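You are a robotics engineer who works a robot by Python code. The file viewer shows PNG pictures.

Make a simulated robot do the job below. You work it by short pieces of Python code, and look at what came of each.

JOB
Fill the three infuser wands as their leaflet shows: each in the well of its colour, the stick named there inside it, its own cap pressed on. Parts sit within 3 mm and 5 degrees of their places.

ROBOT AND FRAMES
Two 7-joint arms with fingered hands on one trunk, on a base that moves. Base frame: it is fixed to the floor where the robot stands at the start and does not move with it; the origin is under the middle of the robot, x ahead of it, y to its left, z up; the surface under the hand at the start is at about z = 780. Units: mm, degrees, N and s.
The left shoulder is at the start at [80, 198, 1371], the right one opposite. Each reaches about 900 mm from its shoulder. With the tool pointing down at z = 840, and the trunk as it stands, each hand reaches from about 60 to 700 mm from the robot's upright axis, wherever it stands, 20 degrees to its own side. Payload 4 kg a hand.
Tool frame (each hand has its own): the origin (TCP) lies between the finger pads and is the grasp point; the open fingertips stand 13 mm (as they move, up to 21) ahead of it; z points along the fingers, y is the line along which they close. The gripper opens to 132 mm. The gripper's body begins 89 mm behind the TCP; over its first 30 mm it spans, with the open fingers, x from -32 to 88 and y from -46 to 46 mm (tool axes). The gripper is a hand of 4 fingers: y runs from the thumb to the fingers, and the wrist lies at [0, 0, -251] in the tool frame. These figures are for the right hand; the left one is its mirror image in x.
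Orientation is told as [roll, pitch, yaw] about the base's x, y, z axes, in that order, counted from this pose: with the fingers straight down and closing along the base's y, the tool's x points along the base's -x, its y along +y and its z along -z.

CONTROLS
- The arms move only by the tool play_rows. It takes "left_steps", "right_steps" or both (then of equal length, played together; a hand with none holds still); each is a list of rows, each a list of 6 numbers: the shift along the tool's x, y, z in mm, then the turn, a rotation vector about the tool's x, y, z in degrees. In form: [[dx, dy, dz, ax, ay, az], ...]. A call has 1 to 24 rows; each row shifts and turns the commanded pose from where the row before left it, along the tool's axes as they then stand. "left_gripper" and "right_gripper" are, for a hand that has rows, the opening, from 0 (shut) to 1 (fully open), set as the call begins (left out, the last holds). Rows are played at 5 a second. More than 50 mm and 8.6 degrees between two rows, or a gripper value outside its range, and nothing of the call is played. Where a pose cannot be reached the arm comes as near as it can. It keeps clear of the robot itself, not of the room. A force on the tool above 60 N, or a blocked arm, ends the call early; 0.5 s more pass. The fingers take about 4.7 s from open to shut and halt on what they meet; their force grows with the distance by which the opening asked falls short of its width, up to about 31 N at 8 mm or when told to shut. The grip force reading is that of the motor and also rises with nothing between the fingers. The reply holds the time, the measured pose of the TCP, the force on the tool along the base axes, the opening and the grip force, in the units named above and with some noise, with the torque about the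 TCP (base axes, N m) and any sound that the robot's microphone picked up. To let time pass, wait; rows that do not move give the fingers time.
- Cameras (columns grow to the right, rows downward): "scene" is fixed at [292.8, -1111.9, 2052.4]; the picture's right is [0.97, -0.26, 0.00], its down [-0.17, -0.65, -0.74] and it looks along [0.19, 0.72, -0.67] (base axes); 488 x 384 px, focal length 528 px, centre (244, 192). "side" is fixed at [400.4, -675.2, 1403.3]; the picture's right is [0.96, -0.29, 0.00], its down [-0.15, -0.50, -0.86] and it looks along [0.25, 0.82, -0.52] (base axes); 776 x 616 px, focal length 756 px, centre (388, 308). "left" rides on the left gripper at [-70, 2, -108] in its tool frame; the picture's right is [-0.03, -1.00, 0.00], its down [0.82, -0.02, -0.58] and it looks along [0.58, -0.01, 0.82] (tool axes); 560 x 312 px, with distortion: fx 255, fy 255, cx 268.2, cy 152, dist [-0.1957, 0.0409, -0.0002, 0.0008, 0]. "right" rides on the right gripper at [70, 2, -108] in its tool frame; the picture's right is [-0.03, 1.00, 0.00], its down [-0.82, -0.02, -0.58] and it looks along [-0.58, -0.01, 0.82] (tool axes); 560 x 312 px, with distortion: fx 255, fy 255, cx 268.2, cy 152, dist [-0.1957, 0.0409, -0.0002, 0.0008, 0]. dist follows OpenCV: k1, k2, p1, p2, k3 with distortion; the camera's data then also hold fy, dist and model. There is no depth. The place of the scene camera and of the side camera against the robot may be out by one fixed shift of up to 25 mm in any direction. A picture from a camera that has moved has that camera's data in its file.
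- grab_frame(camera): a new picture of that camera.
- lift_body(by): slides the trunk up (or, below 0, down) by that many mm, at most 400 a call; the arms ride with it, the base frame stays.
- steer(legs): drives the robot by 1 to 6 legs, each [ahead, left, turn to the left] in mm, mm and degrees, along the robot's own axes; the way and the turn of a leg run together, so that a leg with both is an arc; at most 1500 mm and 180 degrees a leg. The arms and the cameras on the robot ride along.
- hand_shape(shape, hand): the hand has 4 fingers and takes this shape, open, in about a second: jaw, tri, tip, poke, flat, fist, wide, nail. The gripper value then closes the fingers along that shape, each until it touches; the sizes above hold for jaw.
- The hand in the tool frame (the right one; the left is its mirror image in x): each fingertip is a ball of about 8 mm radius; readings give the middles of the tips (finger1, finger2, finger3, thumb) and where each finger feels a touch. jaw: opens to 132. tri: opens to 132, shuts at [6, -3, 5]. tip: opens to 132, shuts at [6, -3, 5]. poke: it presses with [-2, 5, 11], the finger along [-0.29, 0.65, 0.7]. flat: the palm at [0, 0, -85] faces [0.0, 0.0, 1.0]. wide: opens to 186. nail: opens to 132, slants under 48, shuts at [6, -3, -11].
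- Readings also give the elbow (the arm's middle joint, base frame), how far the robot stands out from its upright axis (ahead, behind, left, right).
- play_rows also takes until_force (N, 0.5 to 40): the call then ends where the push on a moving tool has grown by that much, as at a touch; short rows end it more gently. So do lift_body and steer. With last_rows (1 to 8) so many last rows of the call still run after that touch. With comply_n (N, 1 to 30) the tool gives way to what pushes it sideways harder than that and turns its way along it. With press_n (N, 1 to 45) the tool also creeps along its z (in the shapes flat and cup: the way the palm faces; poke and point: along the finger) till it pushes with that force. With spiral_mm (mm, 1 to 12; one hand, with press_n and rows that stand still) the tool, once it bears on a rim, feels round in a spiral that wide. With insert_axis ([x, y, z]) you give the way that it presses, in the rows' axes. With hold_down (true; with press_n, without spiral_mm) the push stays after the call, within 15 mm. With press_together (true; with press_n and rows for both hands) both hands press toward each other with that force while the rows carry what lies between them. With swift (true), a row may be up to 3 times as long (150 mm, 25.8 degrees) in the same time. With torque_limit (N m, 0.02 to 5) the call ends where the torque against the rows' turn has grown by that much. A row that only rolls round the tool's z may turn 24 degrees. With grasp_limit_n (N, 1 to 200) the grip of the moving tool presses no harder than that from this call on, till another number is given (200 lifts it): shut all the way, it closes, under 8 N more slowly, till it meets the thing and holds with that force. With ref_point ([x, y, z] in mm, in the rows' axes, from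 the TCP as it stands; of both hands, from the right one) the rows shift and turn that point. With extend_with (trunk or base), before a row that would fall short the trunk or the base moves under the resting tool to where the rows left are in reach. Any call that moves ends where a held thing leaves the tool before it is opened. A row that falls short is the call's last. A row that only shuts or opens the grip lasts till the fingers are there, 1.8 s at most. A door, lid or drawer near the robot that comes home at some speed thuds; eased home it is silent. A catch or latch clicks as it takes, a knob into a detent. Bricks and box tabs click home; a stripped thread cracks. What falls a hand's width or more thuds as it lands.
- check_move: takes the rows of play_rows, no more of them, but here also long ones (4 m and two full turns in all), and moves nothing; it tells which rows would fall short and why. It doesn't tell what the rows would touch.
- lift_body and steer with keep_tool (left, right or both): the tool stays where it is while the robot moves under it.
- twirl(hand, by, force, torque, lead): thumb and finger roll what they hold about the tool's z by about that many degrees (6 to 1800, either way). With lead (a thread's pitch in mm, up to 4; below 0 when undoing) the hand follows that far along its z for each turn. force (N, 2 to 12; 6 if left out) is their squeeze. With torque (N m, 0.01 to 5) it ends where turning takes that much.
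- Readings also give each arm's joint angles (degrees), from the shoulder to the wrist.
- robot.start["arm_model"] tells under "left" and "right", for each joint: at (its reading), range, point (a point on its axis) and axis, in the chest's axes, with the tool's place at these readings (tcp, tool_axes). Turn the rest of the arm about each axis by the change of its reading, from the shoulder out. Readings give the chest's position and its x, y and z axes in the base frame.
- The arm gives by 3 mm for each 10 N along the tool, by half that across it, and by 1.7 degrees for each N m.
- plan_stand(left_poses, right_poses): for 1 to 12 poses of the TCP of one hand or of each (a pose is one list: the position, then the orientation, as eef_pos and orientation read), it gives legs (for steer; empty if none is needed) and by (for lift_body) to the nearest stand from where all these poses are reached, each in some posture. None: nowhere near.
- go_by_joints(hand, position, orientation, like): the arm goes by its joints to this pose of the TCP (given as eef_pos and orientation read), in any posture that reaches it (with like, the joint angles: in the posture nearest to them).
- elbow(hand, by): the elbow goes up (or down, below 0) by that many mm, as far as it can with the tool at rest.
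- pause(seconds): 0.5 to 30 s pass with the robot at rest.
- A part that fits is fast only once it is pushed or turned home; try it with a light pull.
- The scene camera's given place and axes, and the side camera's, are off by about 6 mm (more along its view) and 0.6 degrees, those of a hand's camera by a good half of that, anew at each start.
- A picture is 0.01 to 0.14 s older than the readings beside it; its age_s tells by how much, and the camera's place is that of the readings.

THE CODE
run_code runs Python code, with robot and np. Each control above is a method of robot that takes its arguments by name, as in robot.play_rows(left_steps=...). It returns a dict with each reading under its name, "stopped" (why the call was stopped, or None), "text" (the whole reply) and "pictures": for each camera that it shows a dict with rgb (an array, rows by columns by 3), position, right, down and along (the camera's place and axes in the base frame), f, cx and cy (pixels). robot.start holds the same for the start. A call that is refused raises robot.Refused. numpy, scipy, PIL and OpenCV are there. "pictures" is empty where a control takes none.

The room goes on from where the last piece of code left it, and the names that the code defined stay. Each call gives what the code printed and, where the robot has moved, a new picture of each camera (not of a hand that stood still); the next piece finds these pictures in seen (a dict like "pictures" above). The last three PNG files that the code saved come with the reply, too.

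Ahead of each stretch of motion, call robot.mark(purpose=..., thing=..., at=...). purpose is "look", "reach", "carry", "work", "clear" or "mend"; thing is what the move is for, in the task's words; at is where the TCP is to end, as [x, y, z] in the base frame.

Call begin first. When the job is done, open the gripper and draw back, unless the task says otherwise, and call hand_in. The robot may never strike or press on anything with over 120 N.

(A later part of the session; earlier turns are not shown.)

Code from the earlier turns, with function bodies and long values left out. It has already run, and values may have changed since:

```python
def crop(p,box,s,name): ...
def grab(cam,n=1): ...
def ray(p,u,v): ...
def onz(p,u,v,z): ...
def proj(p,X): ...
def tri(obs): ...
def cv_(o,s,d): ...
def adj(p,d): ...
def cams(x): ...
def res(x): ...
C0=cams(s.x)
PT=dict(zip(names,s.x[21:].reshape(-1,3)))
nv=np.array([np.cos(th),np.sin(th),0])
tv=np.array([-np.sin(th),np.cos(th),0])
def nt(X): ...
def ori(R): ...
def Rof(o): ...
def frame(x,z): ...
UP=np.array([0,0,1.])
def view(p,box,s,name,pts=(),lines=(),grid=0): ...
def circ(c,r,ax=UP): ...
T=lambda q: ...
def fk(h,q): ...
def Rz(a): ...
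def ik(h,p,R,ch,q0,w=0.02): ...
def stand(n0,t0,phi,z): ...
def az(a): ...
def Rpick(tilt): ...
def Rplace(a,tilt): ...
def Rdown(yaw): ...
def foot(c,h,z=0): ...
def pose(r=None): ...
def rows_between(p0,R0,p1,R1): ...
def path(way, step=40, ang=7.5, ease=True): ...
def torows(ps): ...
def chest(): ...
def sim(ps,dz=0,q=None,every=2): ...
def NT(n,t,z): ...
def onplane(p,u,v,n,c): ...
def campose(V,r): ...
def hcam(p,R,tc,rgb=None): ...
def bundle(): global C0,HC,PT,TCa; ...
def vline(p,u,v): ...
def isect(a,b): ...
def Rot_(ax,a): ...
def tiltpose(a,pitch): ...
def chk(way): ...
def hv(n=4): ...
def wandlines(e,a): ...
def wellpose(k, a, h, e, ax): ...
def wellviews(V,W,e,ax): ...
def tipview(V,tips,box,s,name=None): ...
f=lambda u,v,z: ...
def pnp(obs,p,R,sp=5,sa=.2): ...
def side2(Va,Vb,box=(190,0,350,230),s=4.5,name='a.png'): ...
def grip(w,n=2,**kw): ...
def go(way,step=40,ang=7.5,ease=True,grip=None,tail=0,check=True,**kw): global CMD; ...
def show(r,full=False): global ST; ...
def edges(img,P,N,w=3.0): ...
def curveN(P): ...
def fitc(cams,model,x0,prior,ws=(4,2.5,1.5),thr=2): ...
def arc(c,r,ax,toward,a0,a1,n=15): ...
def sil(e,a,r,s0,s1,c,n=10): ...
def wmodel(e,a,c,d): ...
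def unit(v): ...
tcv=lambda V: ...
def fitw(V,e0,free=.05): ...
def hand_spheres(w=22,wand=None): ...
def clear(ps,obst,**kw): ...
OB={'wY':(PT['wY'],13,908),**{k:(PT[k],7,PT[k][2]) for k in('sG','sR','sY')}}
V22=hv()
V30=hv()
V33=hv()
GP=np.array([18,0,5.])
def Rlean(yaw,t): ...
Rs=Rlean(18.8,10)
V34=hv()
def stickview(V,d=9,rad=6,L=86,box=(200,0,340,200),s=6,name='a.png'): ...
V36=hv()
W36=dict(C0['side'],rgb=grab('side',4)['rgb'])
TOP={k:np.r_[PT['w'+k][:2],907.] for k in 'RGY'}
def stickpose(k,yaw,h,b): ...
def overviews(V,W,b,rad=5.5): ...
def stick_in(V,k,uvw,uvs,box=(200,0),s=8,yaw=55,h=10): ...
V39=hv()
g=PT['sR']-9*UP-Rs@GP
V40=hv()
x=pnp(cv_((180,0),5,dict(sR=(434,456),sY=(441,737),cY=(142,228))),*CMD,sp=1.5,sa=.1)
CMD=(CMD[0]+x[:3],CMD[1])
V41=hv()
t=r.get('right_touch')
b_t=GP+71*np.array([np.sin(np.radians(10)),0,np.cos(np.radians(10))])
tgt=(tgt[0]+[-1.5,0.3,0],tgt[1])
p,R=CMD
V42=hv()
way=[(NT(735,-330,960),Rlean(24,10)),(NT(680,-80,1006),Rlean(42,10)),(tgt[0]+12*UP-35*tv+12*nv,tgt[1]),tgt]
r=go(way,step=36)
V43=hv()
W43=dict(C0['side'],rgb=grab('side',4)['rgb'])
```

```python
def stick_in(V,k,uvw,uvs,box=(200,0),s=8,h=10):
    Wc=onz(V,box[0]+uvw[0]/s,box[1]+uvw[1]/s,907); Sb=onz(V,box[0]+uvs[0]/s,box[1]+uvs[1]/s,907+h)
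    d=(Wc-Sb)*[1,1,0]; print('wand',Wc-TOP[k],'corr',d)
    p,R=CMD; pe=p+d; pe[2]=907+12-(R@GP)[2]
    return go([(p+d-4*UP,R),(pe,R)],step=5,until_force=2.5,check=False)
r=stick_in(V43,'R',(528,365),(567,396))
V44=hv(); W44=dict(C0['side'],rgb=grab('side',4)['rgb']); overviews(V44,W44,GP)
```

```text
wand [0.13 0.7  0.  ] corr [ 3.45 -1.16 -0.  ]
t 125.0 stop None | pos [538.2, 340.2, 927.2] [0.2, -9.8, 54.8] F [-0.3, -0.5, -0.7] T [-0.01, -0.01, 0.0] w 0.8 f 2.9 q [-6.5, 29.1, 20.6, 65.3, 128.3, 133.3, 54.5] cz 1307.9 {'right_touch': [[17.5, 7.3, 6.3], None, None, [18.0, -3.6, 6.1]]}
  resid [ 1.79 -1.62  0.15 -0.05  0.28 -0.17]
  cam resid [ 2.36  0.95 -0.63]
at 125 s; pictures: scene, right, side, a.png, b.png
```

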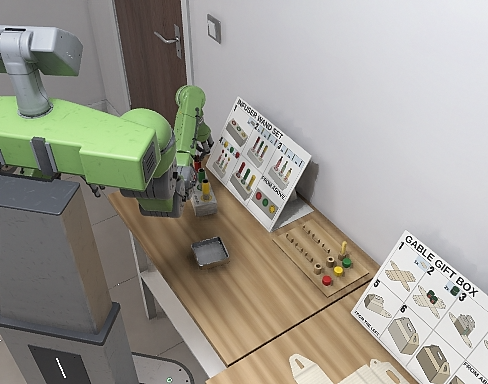

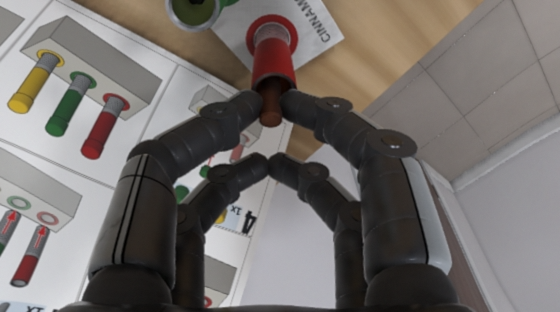

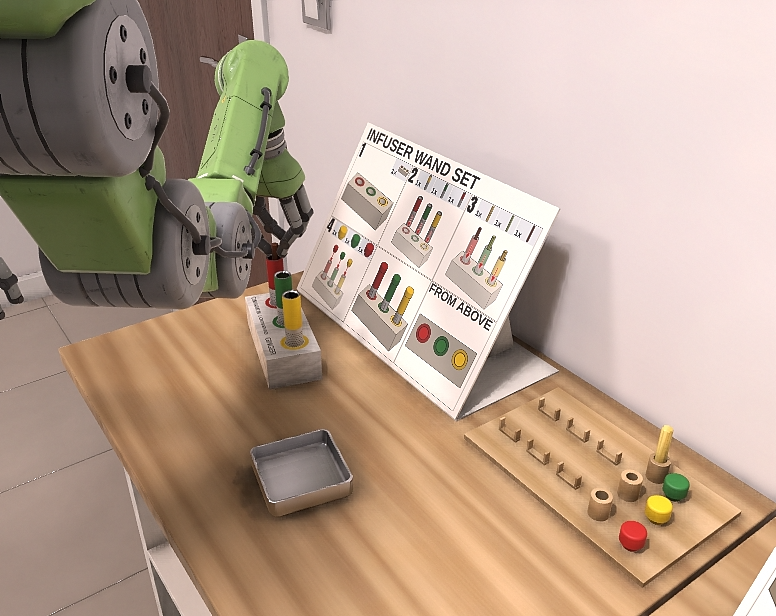

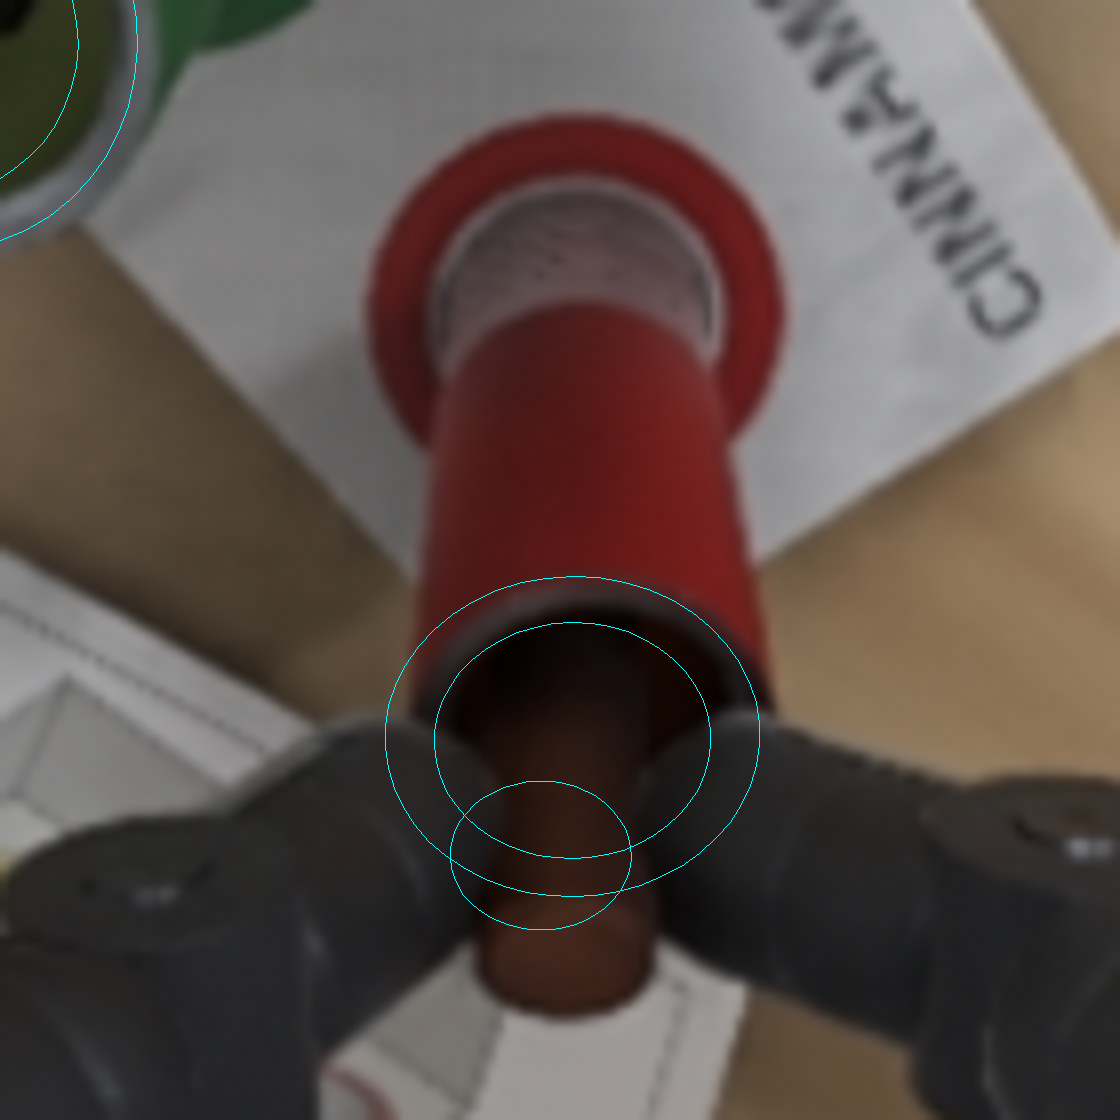

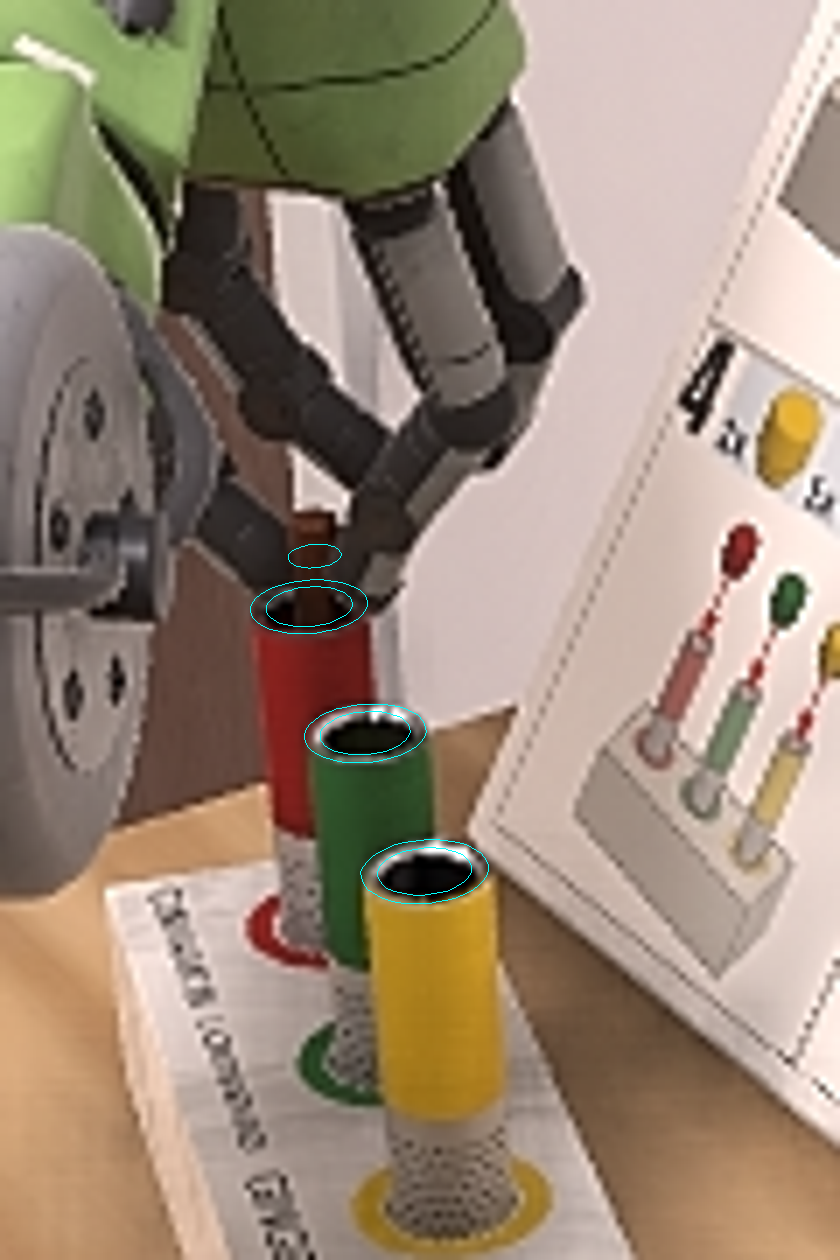

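```python
p,R=CMD
robot.mark(purpose='clear',thing='cinnamon stick',at=list(map(float,p+30*UP)))
r=grip(24,1)
V45=hv(); crop(V45,(200,0,340,160),6,'b.png')
g=PT['sY']-9*UP-Rs@GP
robot.mark(purpose='reach',thing='ginger stick',at=list(map(float,g)))
way=[(p+28*UP-6*tv,R),(NT(680,-90,965),Rlean(42,10)),(g+62*UP+45*tv-14*nv,Rlean(21,10)),(g+26*UP,Rs)]
assert clear(path(way+[(g,Rs)]),{k:v for k,v in OB.items() if k!='sY'},w=24)>5
r=go(way,step=36)
V46=hv()
view(V46,(180,0,360,200),5,'a.png',pts=[PT[k] for k in('sY','cG')])
```

```text
t 126.4 stop None | pos [538.2, 340.2, 927.2] [0.2, -9.8, 54.8] F [0.1, 0.2, 0.6] T [-0.01, 0.01, -0.01] w 24.3 f 0.2 q [-6.5, 29.1, 20.6, 65.3, 128.3, 133.3, 54.5] cz 1307.9 {'right_mean force': [0.05, -0.14, -0.05]}
  tips [[18.5, 20.2, 4.9], [-18.2, 19.5, 5.0], [-18.4, -20.7, 5.6], [18.8, -19.8, 4.6]]
  cam resid [ 2.46  0.95 -0.53]
{'wY': 50.7, 'wR': 29.7, 'wG': 35.0, 'leaf': 14.1, 'wall': 28.0}
t 132.6 stop None | pos [907.0, -124.4, 887.0] [0.0, -10.2, 18.7] F [-0.3, 1.0, 0.0] T [0.0, 0.02, 0.01] w 24.4 f 0.1 q [57.9, 30.4, 17.0, 60.7, 140.7, 121.4, 35.2] cz 1307.0 {}
  resid [ 1.89 -0.42  0.11  0.06 -0.19 -0.1 ]
  cam resid [ 0.36  0.62 -0.97]
at 133 s; pictures: scene, right, side, b.png, a.png
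```

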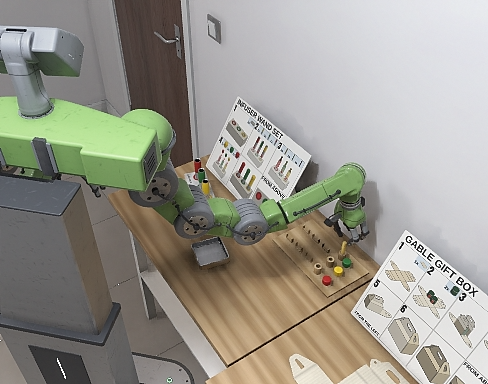

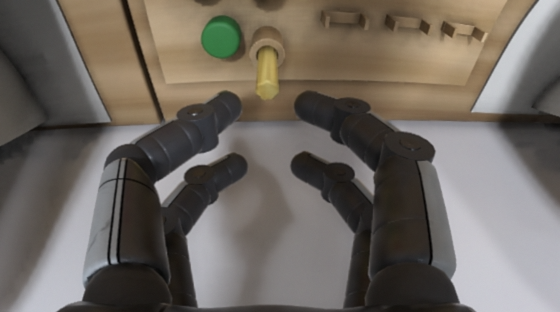

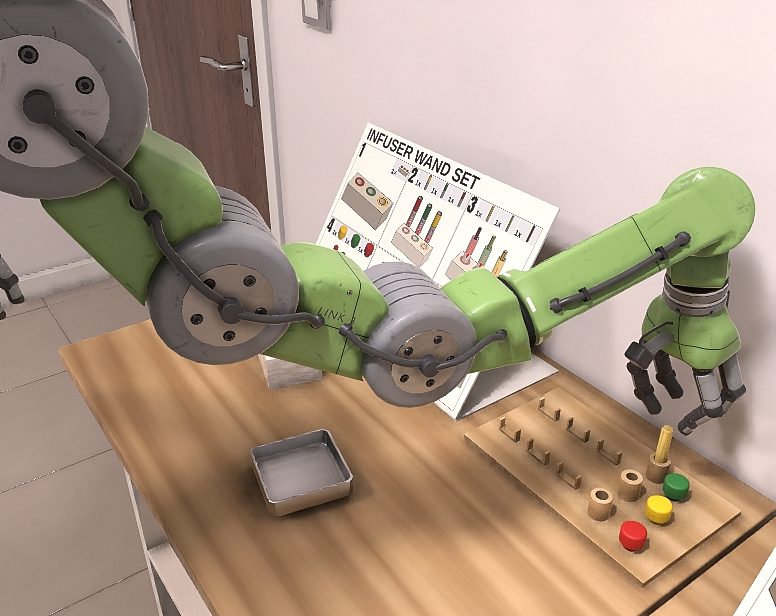

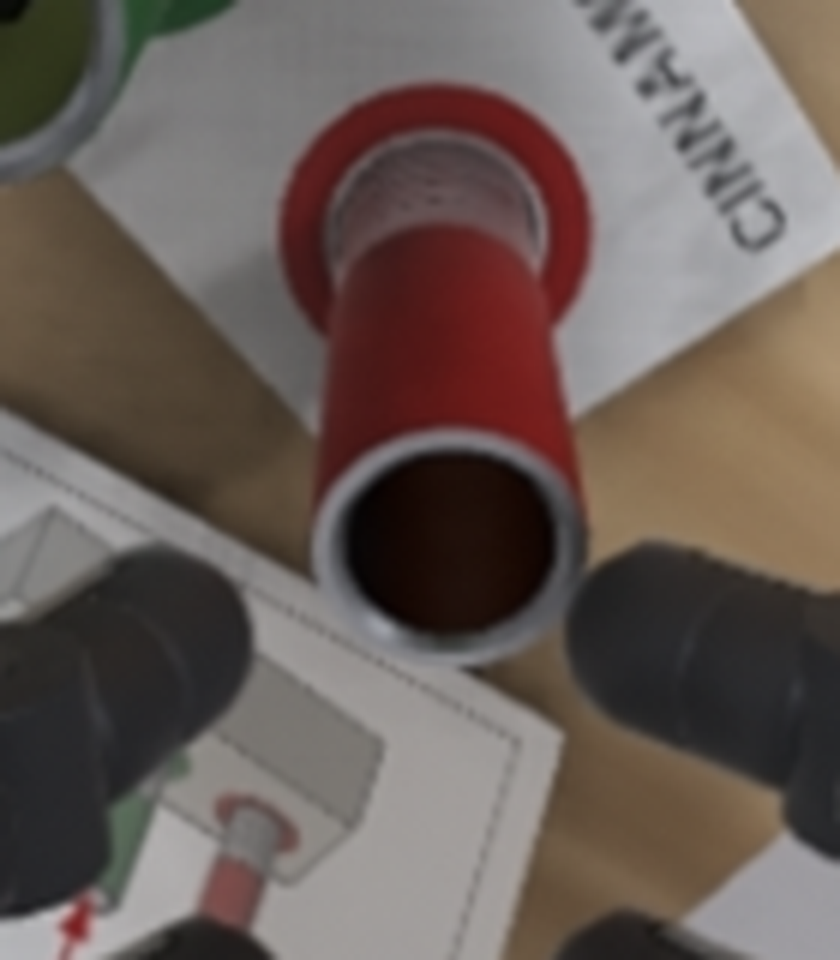

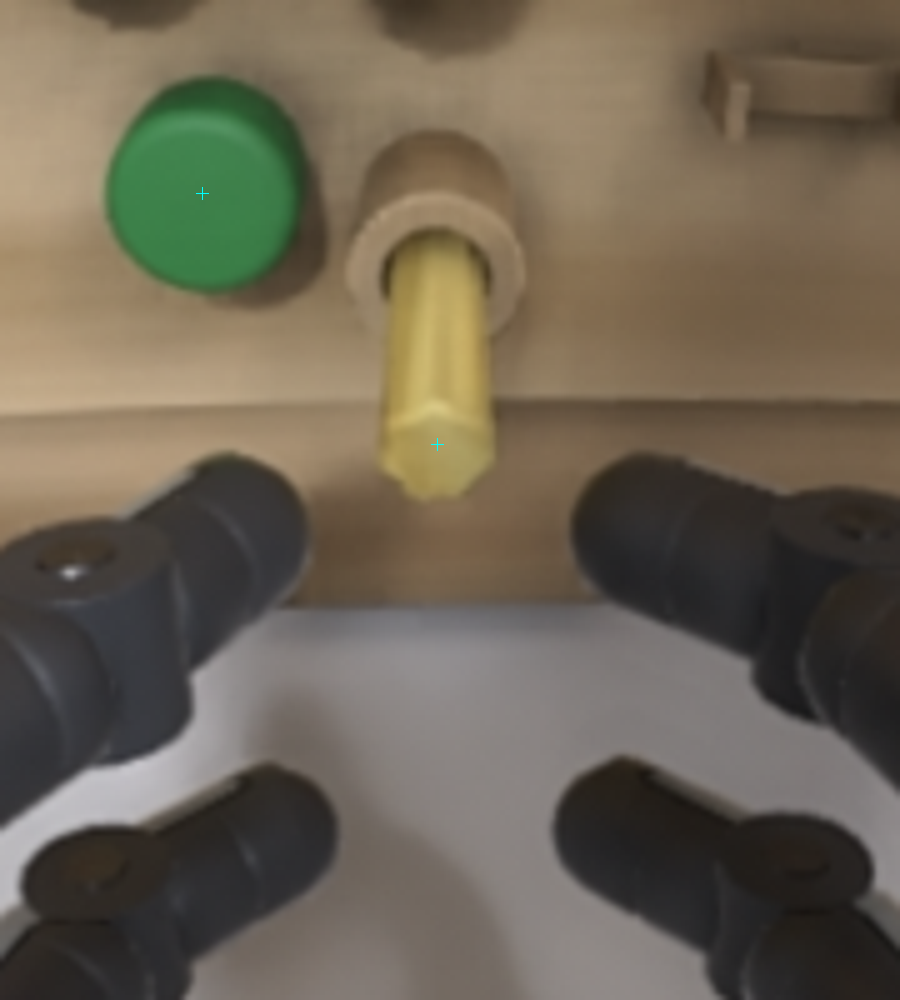

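```python
x=pnp(cv_((180,0),5,dict(sY=(437,451),cG=(201,200))),*CMD,sp=np.array([1.5,1.5,.7]),sa=.1)
CMD=(CMD[0]+x[:3],CMD[1])
r=go([(g+15*UP,Rs),(g,Rs)],step=8,until_force=4,check=False)
V47=hv(); stickview(V47,rad=6.3,L=73)
```

```text
pnp [-0.79 -0.1  -0.1   0.01  0.01 -0.01] [-0.14  0.09  0.18 -0.18]
t 134.2 stop None | pos [905.5, -125.6, 860.4] [0.0, -10.0, 18.7] F [-0.2, -0.1, -0.5] T [-0.01, -0.03, -0.01] w 24.4 f 0.2 q [57.9, 31.1, 13.9, 59.0, 143.9, 115.6, 38.3] cz 1307.0 {}
  resid [ 0.39 -1.62 -0.49  0.    0.   -0.1 ]
  cam resid [ 1.76 -0.18  0.63]
at 134 s; pictures: scene, right, side, a.png
```

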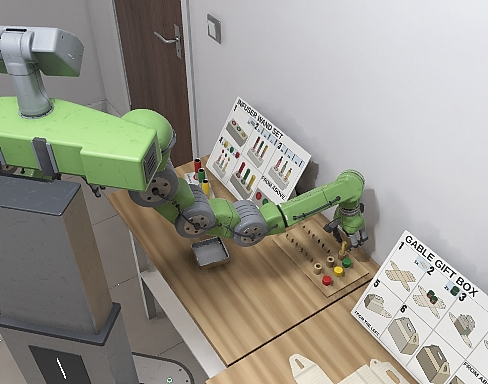

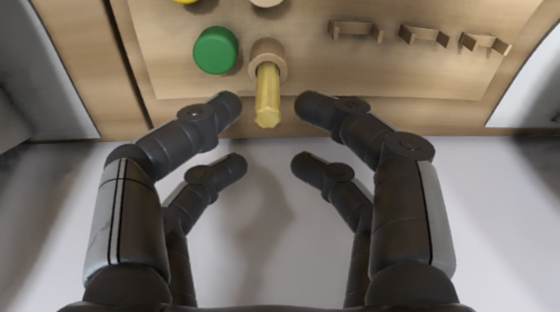

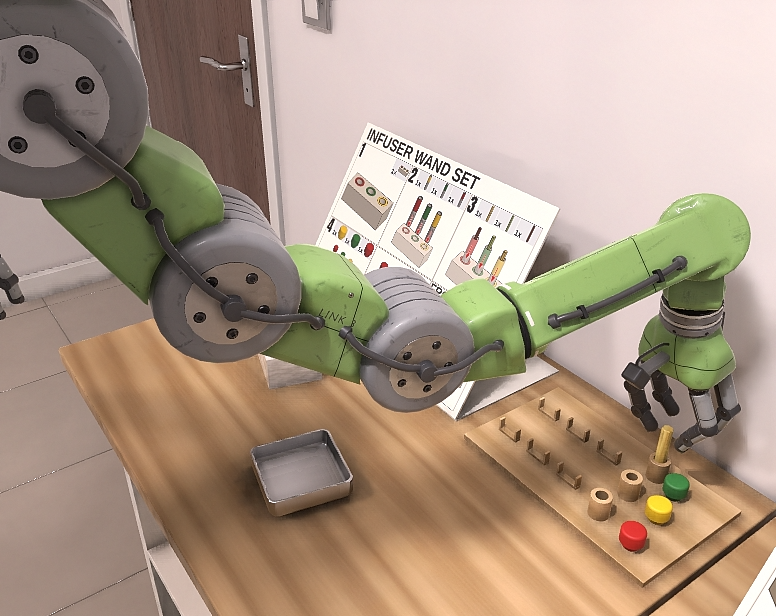

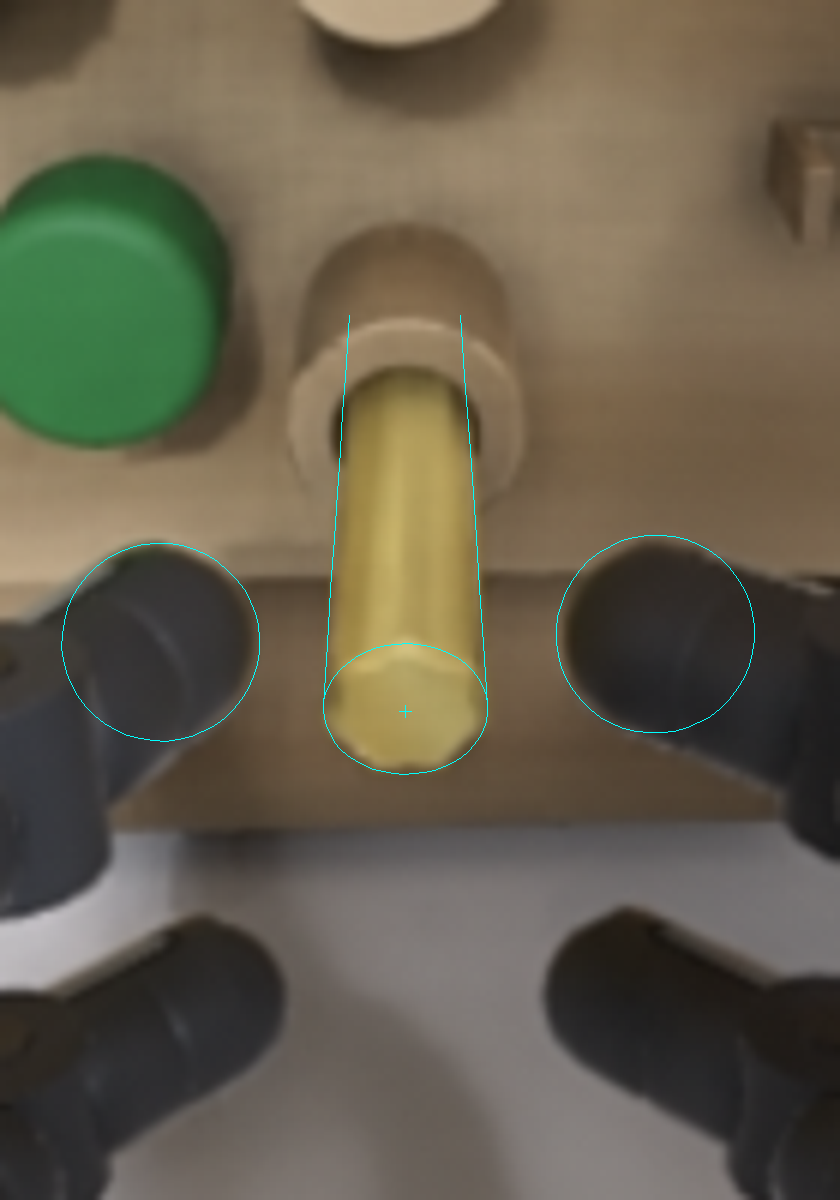

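```python
r=grip(0,2,grasp_limit_n=3)
t=r.get('right_touch'); assert t and t[0] and t[3] and abs(t[0][0]-17.7)<2 and abs(t[3][0]-17.7)<2
OB.pop('sY')
b_t=GP+64*np.array([np.sin(np.radians(10)),0,np.cos(np.radians(10))]); tgt=stickpose('Y',55,10,b_t); tgt=(tgt[0]+[-0.5,0.3,0],tgt[1])
robot.mark(purpose='carry',thing='ginger stick',at=list(map(float,tgt[0]-62*UP)))
p,R=CMD
r=go([(p+42*UP,R)],step=10,check=False)
V48=hv(); stickview(V48,rad=6.2,L=73,name='c.png')
assert not r['stopped']
way=[(NT(765,-335,950),Rlean(24,10)),(NT(665,-125,998),Rlean(42,10)),(tgt[0]+12*UP-35*tv+14*nv,tgt[1]),tgt]
assert clear(path([CMD]+way),OB,w=10)>5
r=go(way,step=36)
V49=hv(); W49=dict(C0['side'],rgb=grab('side',4)['rgb']); overviews(V49,W49,b_t,6.2)
```

```text
t 135.9 stop None | pos [905.5, -125.5, 860.5] [-0.1, -10.0, 18.8] F [-0.1, 0.2, -0.2] T [0.02, 0.01, 0.02] w 6.2 f 3.1 q [57.9, 31.1, 13.9, 59.1, 143.9, 115.6, 38.3] cz 1307.0 {'right_mean force': [-0.34, -0.1, 0.09], 'right_touch': [[18.3, 7.2, 4.7], None, None, [17.8, -5.8, 5.2]]}
  tips [[18.5, 12.8, 5.7], [-17.7, 8.6, 4.4], [-17.5, -5.2, 5.2], [18.9, -12.1, 5.1]]
t 137.5 stop None | pos [906.1, -125.2, 904.3] [-0.1, -10.1, 18.8] F [-0.6, 0.0, 0.2] T [0.0, -0.01, 0.03] w 6.4 f 2.6 q [57.9, 30.6, 18.9, 60.8, 138.6, 124.9, 33.2] cz 1307.0 {'right_touch': [[18.0, 6.5, 5.8], None, None, [17.3, -6.2, 4.7]]}
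  resid [ 0.99 -1.22  1.41 -0.06 -0.13 -0.02]
  cam resid [ 1.76 -2.38  0.13]
{'wY': 63.0, 'wR': 93.7, 'wG': 69.9, 'leaf': 51.1, 'wall': 31.3}
t 142.1 stop None | pos [540.5, 226.3, 989.5] [-0.2, -10.0, 55.0] F [0.6, 0.1, -0.2] T [0.01, -0.01, 0.0] w 6.0 f 2.9 q [-1.0, -1.8, 59.2, 70.3, 105.0, 162.6, 25.0] cz 1307.7 {'right_touch': [[18.0, 7.0, 5.6], None, None, [17.4, -4.8, 4.7]]}
  resid [ 3.76 -0.87  0.45 -0.11 -0.16 -0.03]
  cam resid [ 3.33 -0.6  -1.33]
at 142 s; pictures: scene, right, side, c.png, a.png, b.png
```

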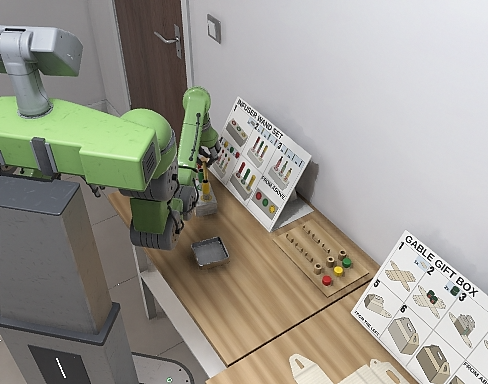

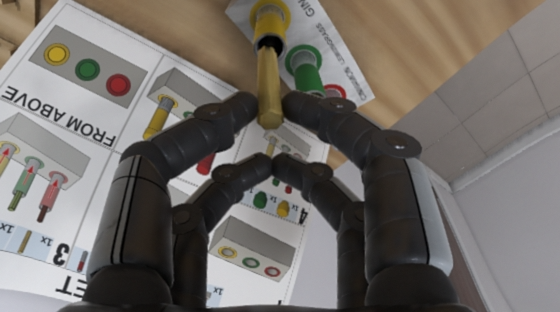

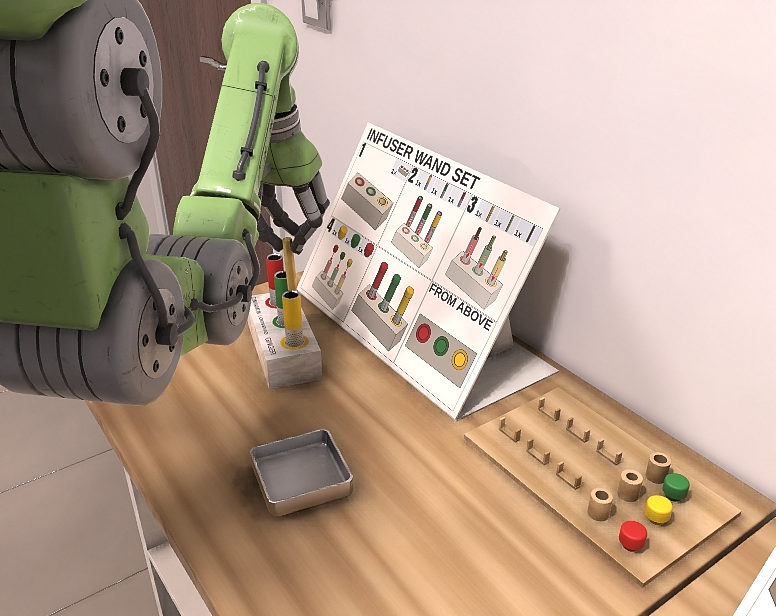

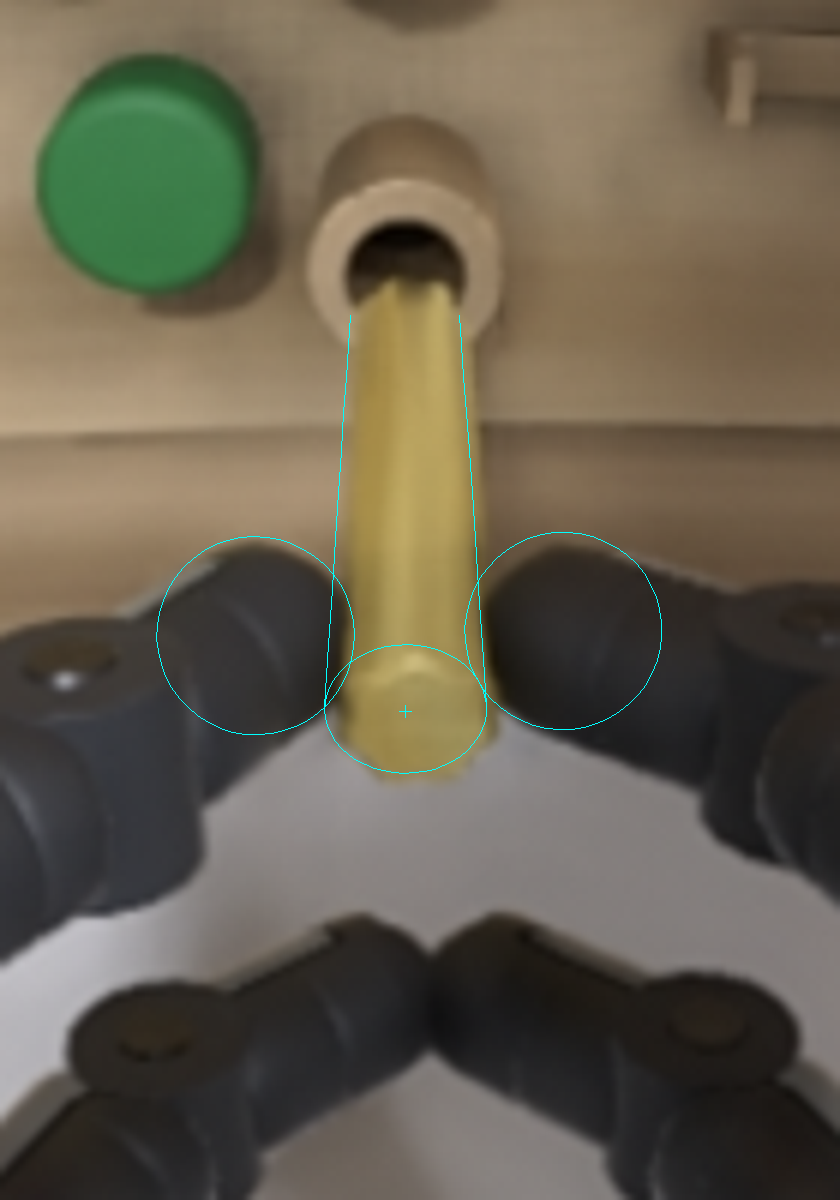

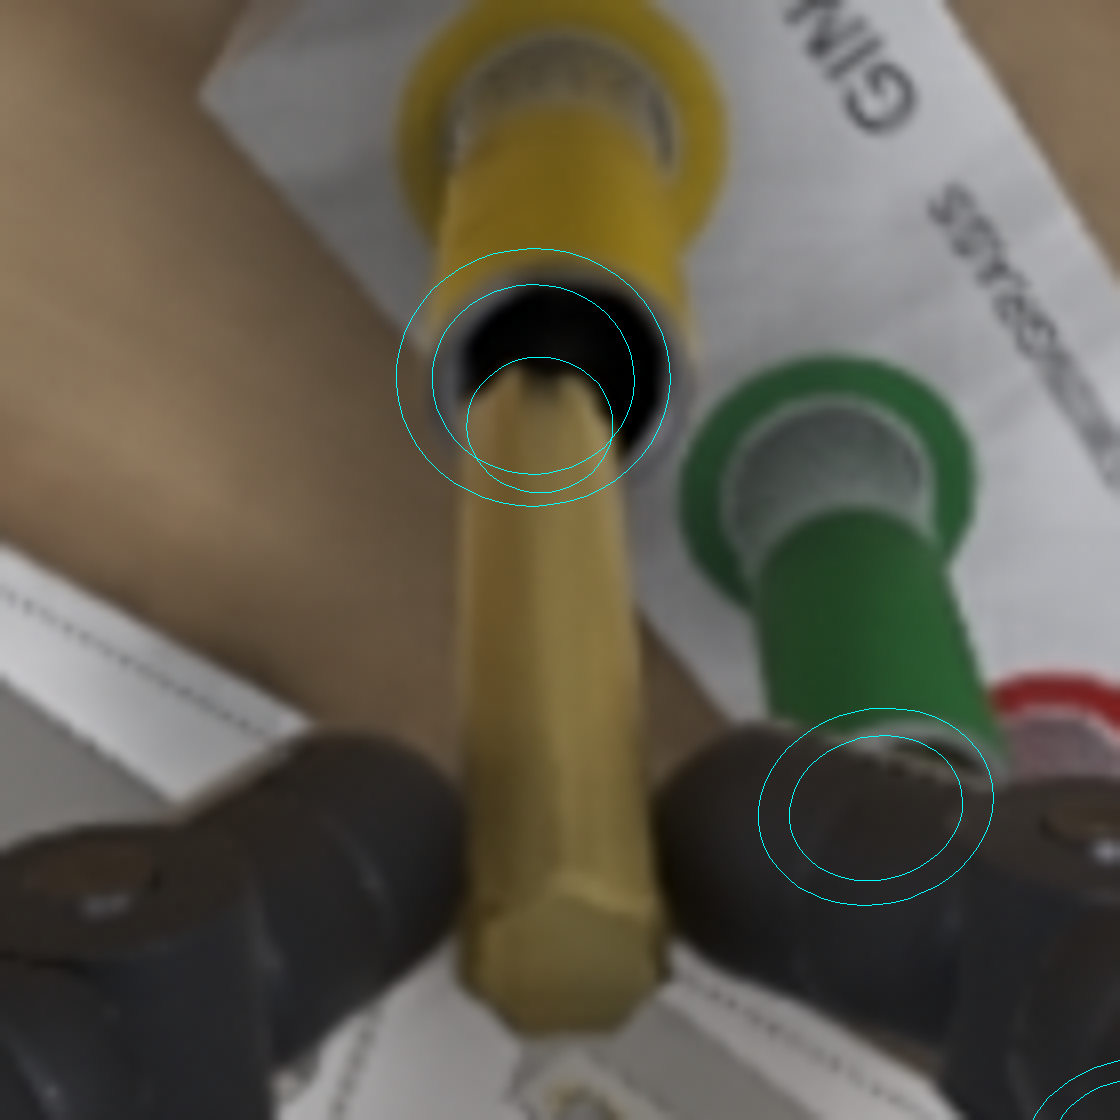

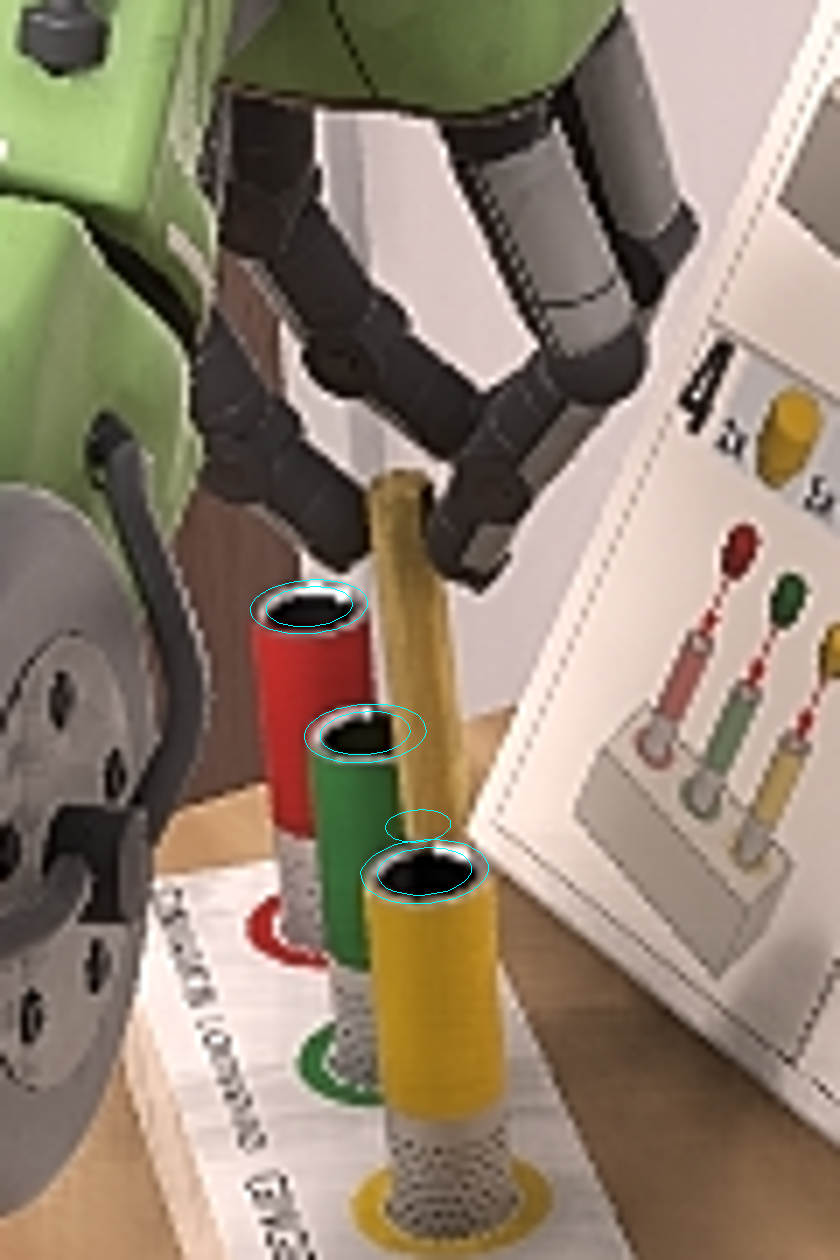

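```python
r=stick_in(V49,'Y',(562,380),(543,430))
V50=hv(); W50=dict(C0['side'],rgb=grab('side',4)['rgb']); overviews(V50,W50,GP)
crop(V22,(300,80,420,160),10,'c.png')
```

```text
wand [-2.15  1.4   0.  ] corr [-1.64  0.65 -0.  ]
t 145.2 stop None | pos [536.9, 228.1, 926.8] [-0.2, -9.9, 55.0] F [-0.3, 0.9, 0.6] T [-0.01, 0.0, 0.0] w 6.0 f 2.9 q [-1.4, 2.0, 39.8, 81.5, 116.3, 149.8, 36.9] cz 1307.7 {'right_touch': [[18.3, 6.9, 5.2], None, None, [18.1, -5.8, 5.2]]}
  resid [ 1.8   0.28 -0.25 -0.19 -0.1  -0.03]
  cam resid [ 0.87  1.15 -0.53]
at 145 s; pictures: scene, right, side, a.png, b.png, c.png
```

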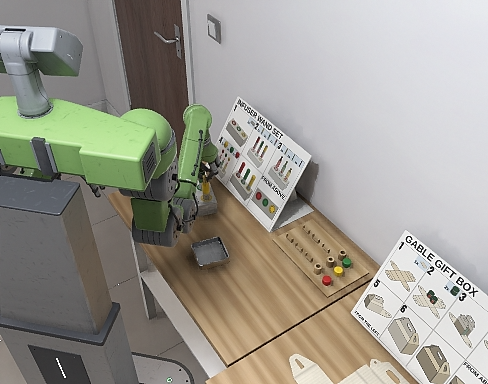

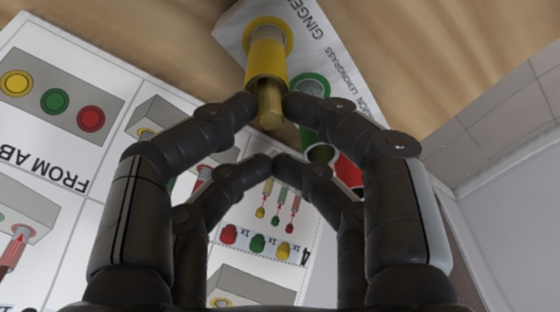

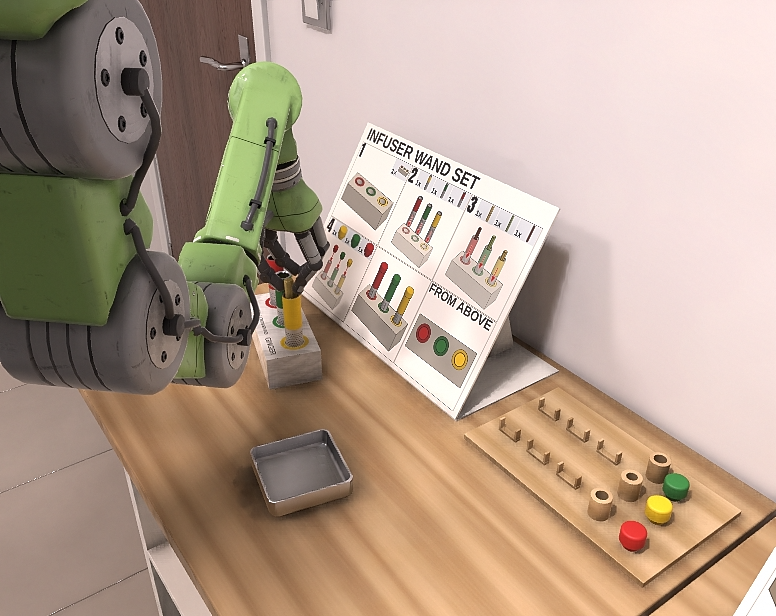

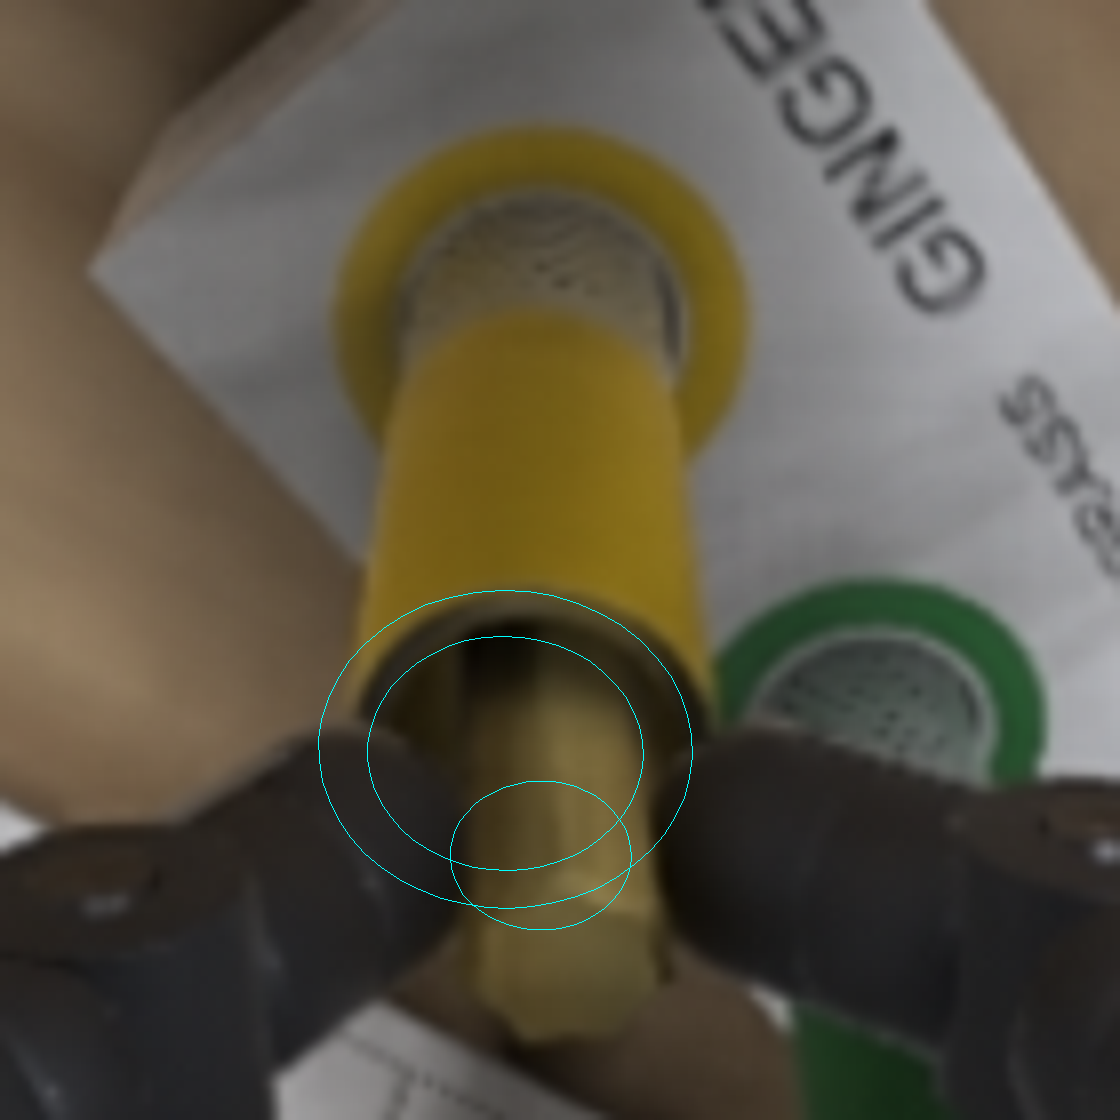

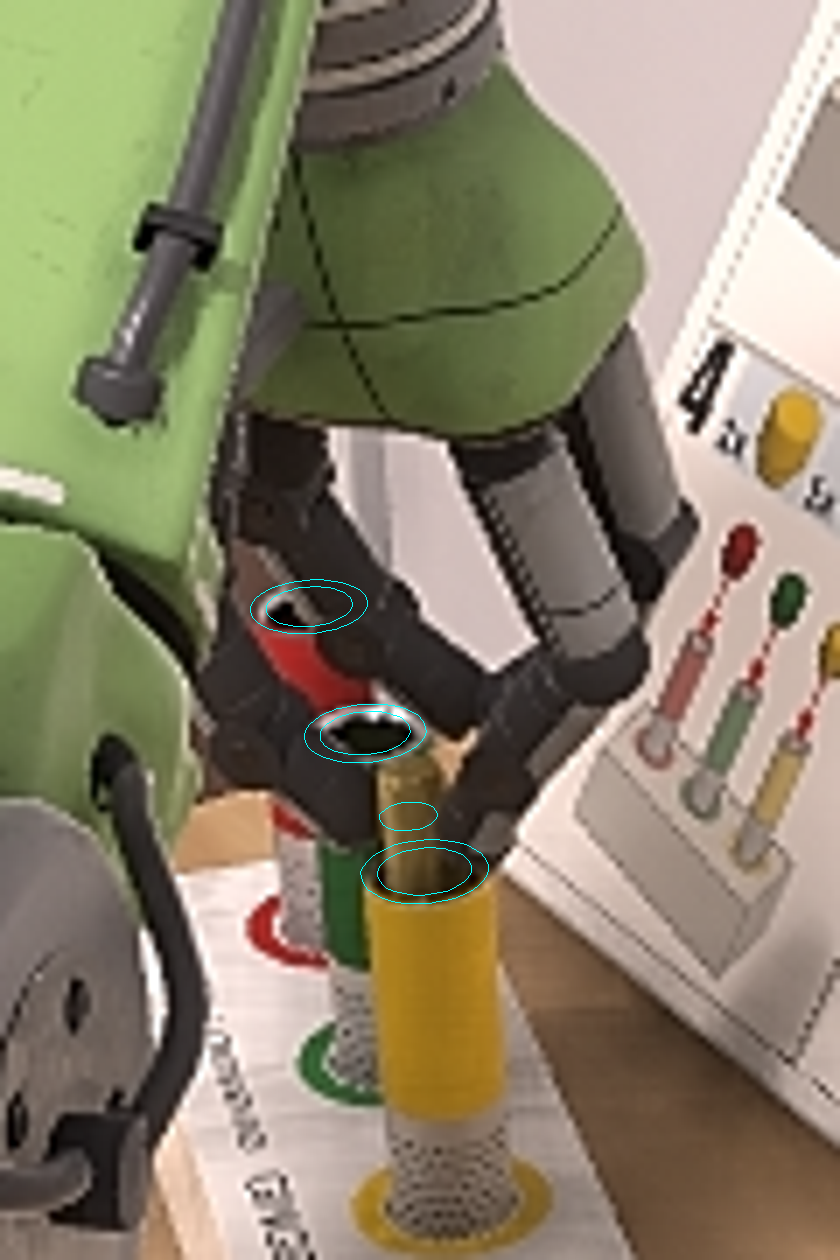

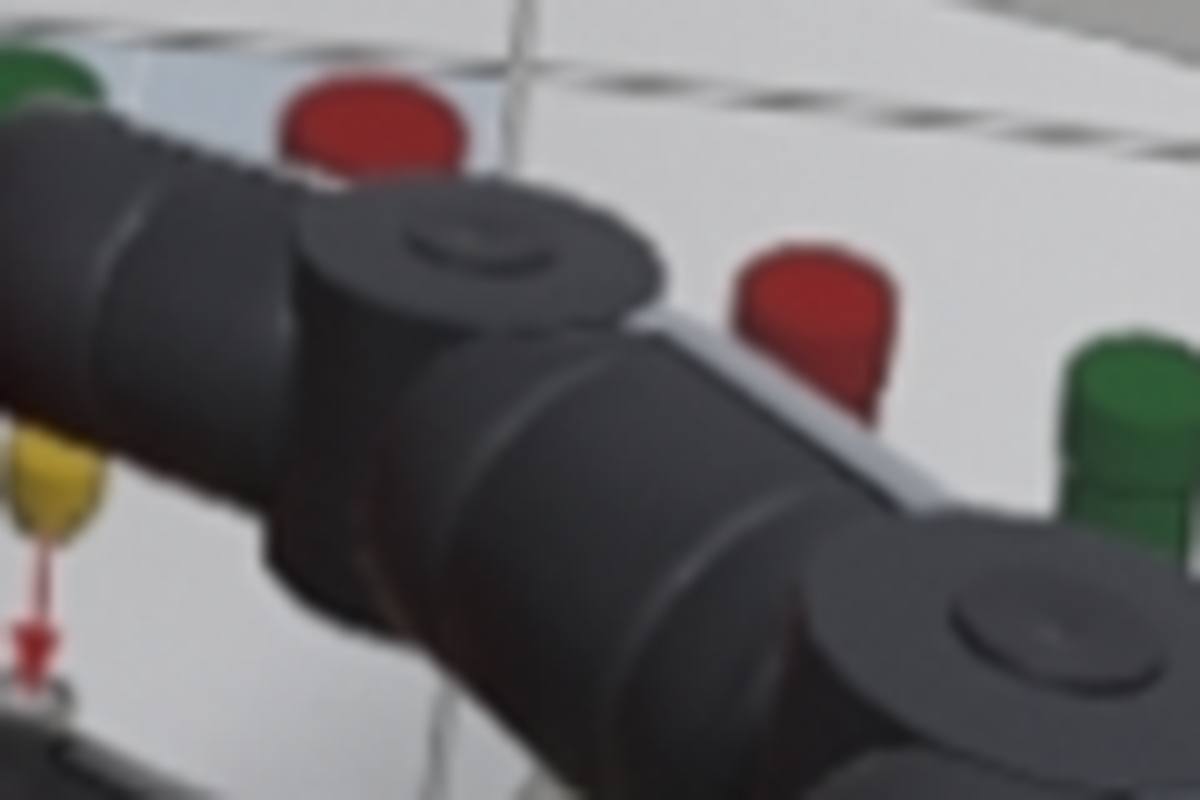

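```python
p,R=CMD
robot.mark(purpose='clear',thing='ginger stick',at=list(map(float,p+30*UP)))
r=grip(22,1)
V51=hv(); crop(V51,(200,0,340,160),6,'b.png')
print('holder',nt(tri([(V36,200+415/6,218/6),(W36,540+371/6,370+753/6)])[0]))
def capmodel(c0,ax,c,r=13.9,h=16):
    t=c['position']-c0
    return [arc(c0-1.2*ax,r-.2,ax,t,95,265,20),arc(c0-h*ax,r,ax,t,-85,85,20)]
SD=dict(C0['side'],rgb=W50['rgb'])
for k,Vs in[('cR',[V33,V34,V36]),('cY',[V36,V40,V41,V42]),('cG',[V46,V47,V48])]:
    x,er,n=fitc(Vs+[SD],lambda x,c:capmodel(x[:3],UP,c,x[3],x[4]),[*PT[k],13.9,16],[3,3,3,2,3],ws=(3,2,1.5)); print(k,nt(x[:3]),x[3:],er,n)
for V,n0,k in[(V36,700,'cR'),(V42,750,'cY'),(V48,800,'cG'),(V47,800,'cG')]:
    x,er,n=fitc([V],lambda x,c:[arc(np.r_[x[:2],814],x[2],UP,-nv,-110,110,30)],[*NT(n0,-408.5,0)[:2],12],[3,3,2],ws=(3,2,1.5),thr=1)
    y,er,n=fitc([V],lambda x,c:capmodel(np.r_[x[:2],812],UP,c,x[2]),[*PT[k][:2],13.9],[3,3,2],ws=(3,2,1.5))
    print('holder',nt(np.r_[x[:2],0]),x[2],'cap',nt(np.r_[y[:2],0]),y[2],'dist',np.linalg.norm(x[:2]-y[:2]))
view(V47,(170,0,310,110),9,'a.png',lines=capmodel(np.r_[y[:2],812],UP,V47,y[2])+[circ(np.r_[x[:2],814],x[2])])
crop(V30,(440,40,560,130),10,'c.png')
```

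```text
t 146.4 stop None | pos [536.9, 228.0, 927.1] [-0.2, -10.0, 55.0] F [0.0, 0.3, -0.9] T [0.03, -0.02, -0.02] w 22.6 f 0.1 q [-1.4, 2.0, 39.8, 81.5, 116.3, 149.8, 36.9] cz 1307.7 {'right_mean force': [0.0, -0.16, 0.07]}
  tips [[17.4, 19.0, 5.2], [-18.1, 18.1, 5.1], [-17.4, -18.0, 5.0], [18.7, -19.5, 4.8]]
  cam resid [ 0.77  1.15 -0.33]
holder [ 701.51 -406.92  813.98]
cR [ 693.73 -458.15  812.14] [12.86 18.01] 0.34272500428848296 137
cY [ 746.25 -451.33  812.55] [13.19 16.33] 0.2965835880651664 169
cG [ 791.17 -441.17  811.73] [12.99 18.74] 0.3129761713218553 156
holder [ 701.33 -406.6     0.  ] 11.848499810343151 cap [ 693.53 -457.23    0.  ] 13.102193828914467 dist 51.22573125683786
holder [ 751.53 -408.65    0.  ] 11.959336186193179 cap [ 746.49 -451.45    0.  ] 13.216324544439574 dist 43.10241175293325
holder [ 801.06 -409.02    0.  ] 11.827807780714915 cap [ 790.72 -440.85    0.  ] 13.231648803890508 dist 33.46377747031746
holder [ 800.84 -408.87    0.  ] 11.908593840027477 cap [ 790.56 -440.65    0.  ] 13.29769035165034 dist 33.39679240564491
at 146 s; pictures: scene, right, side, b.png, a.png, c.png
```

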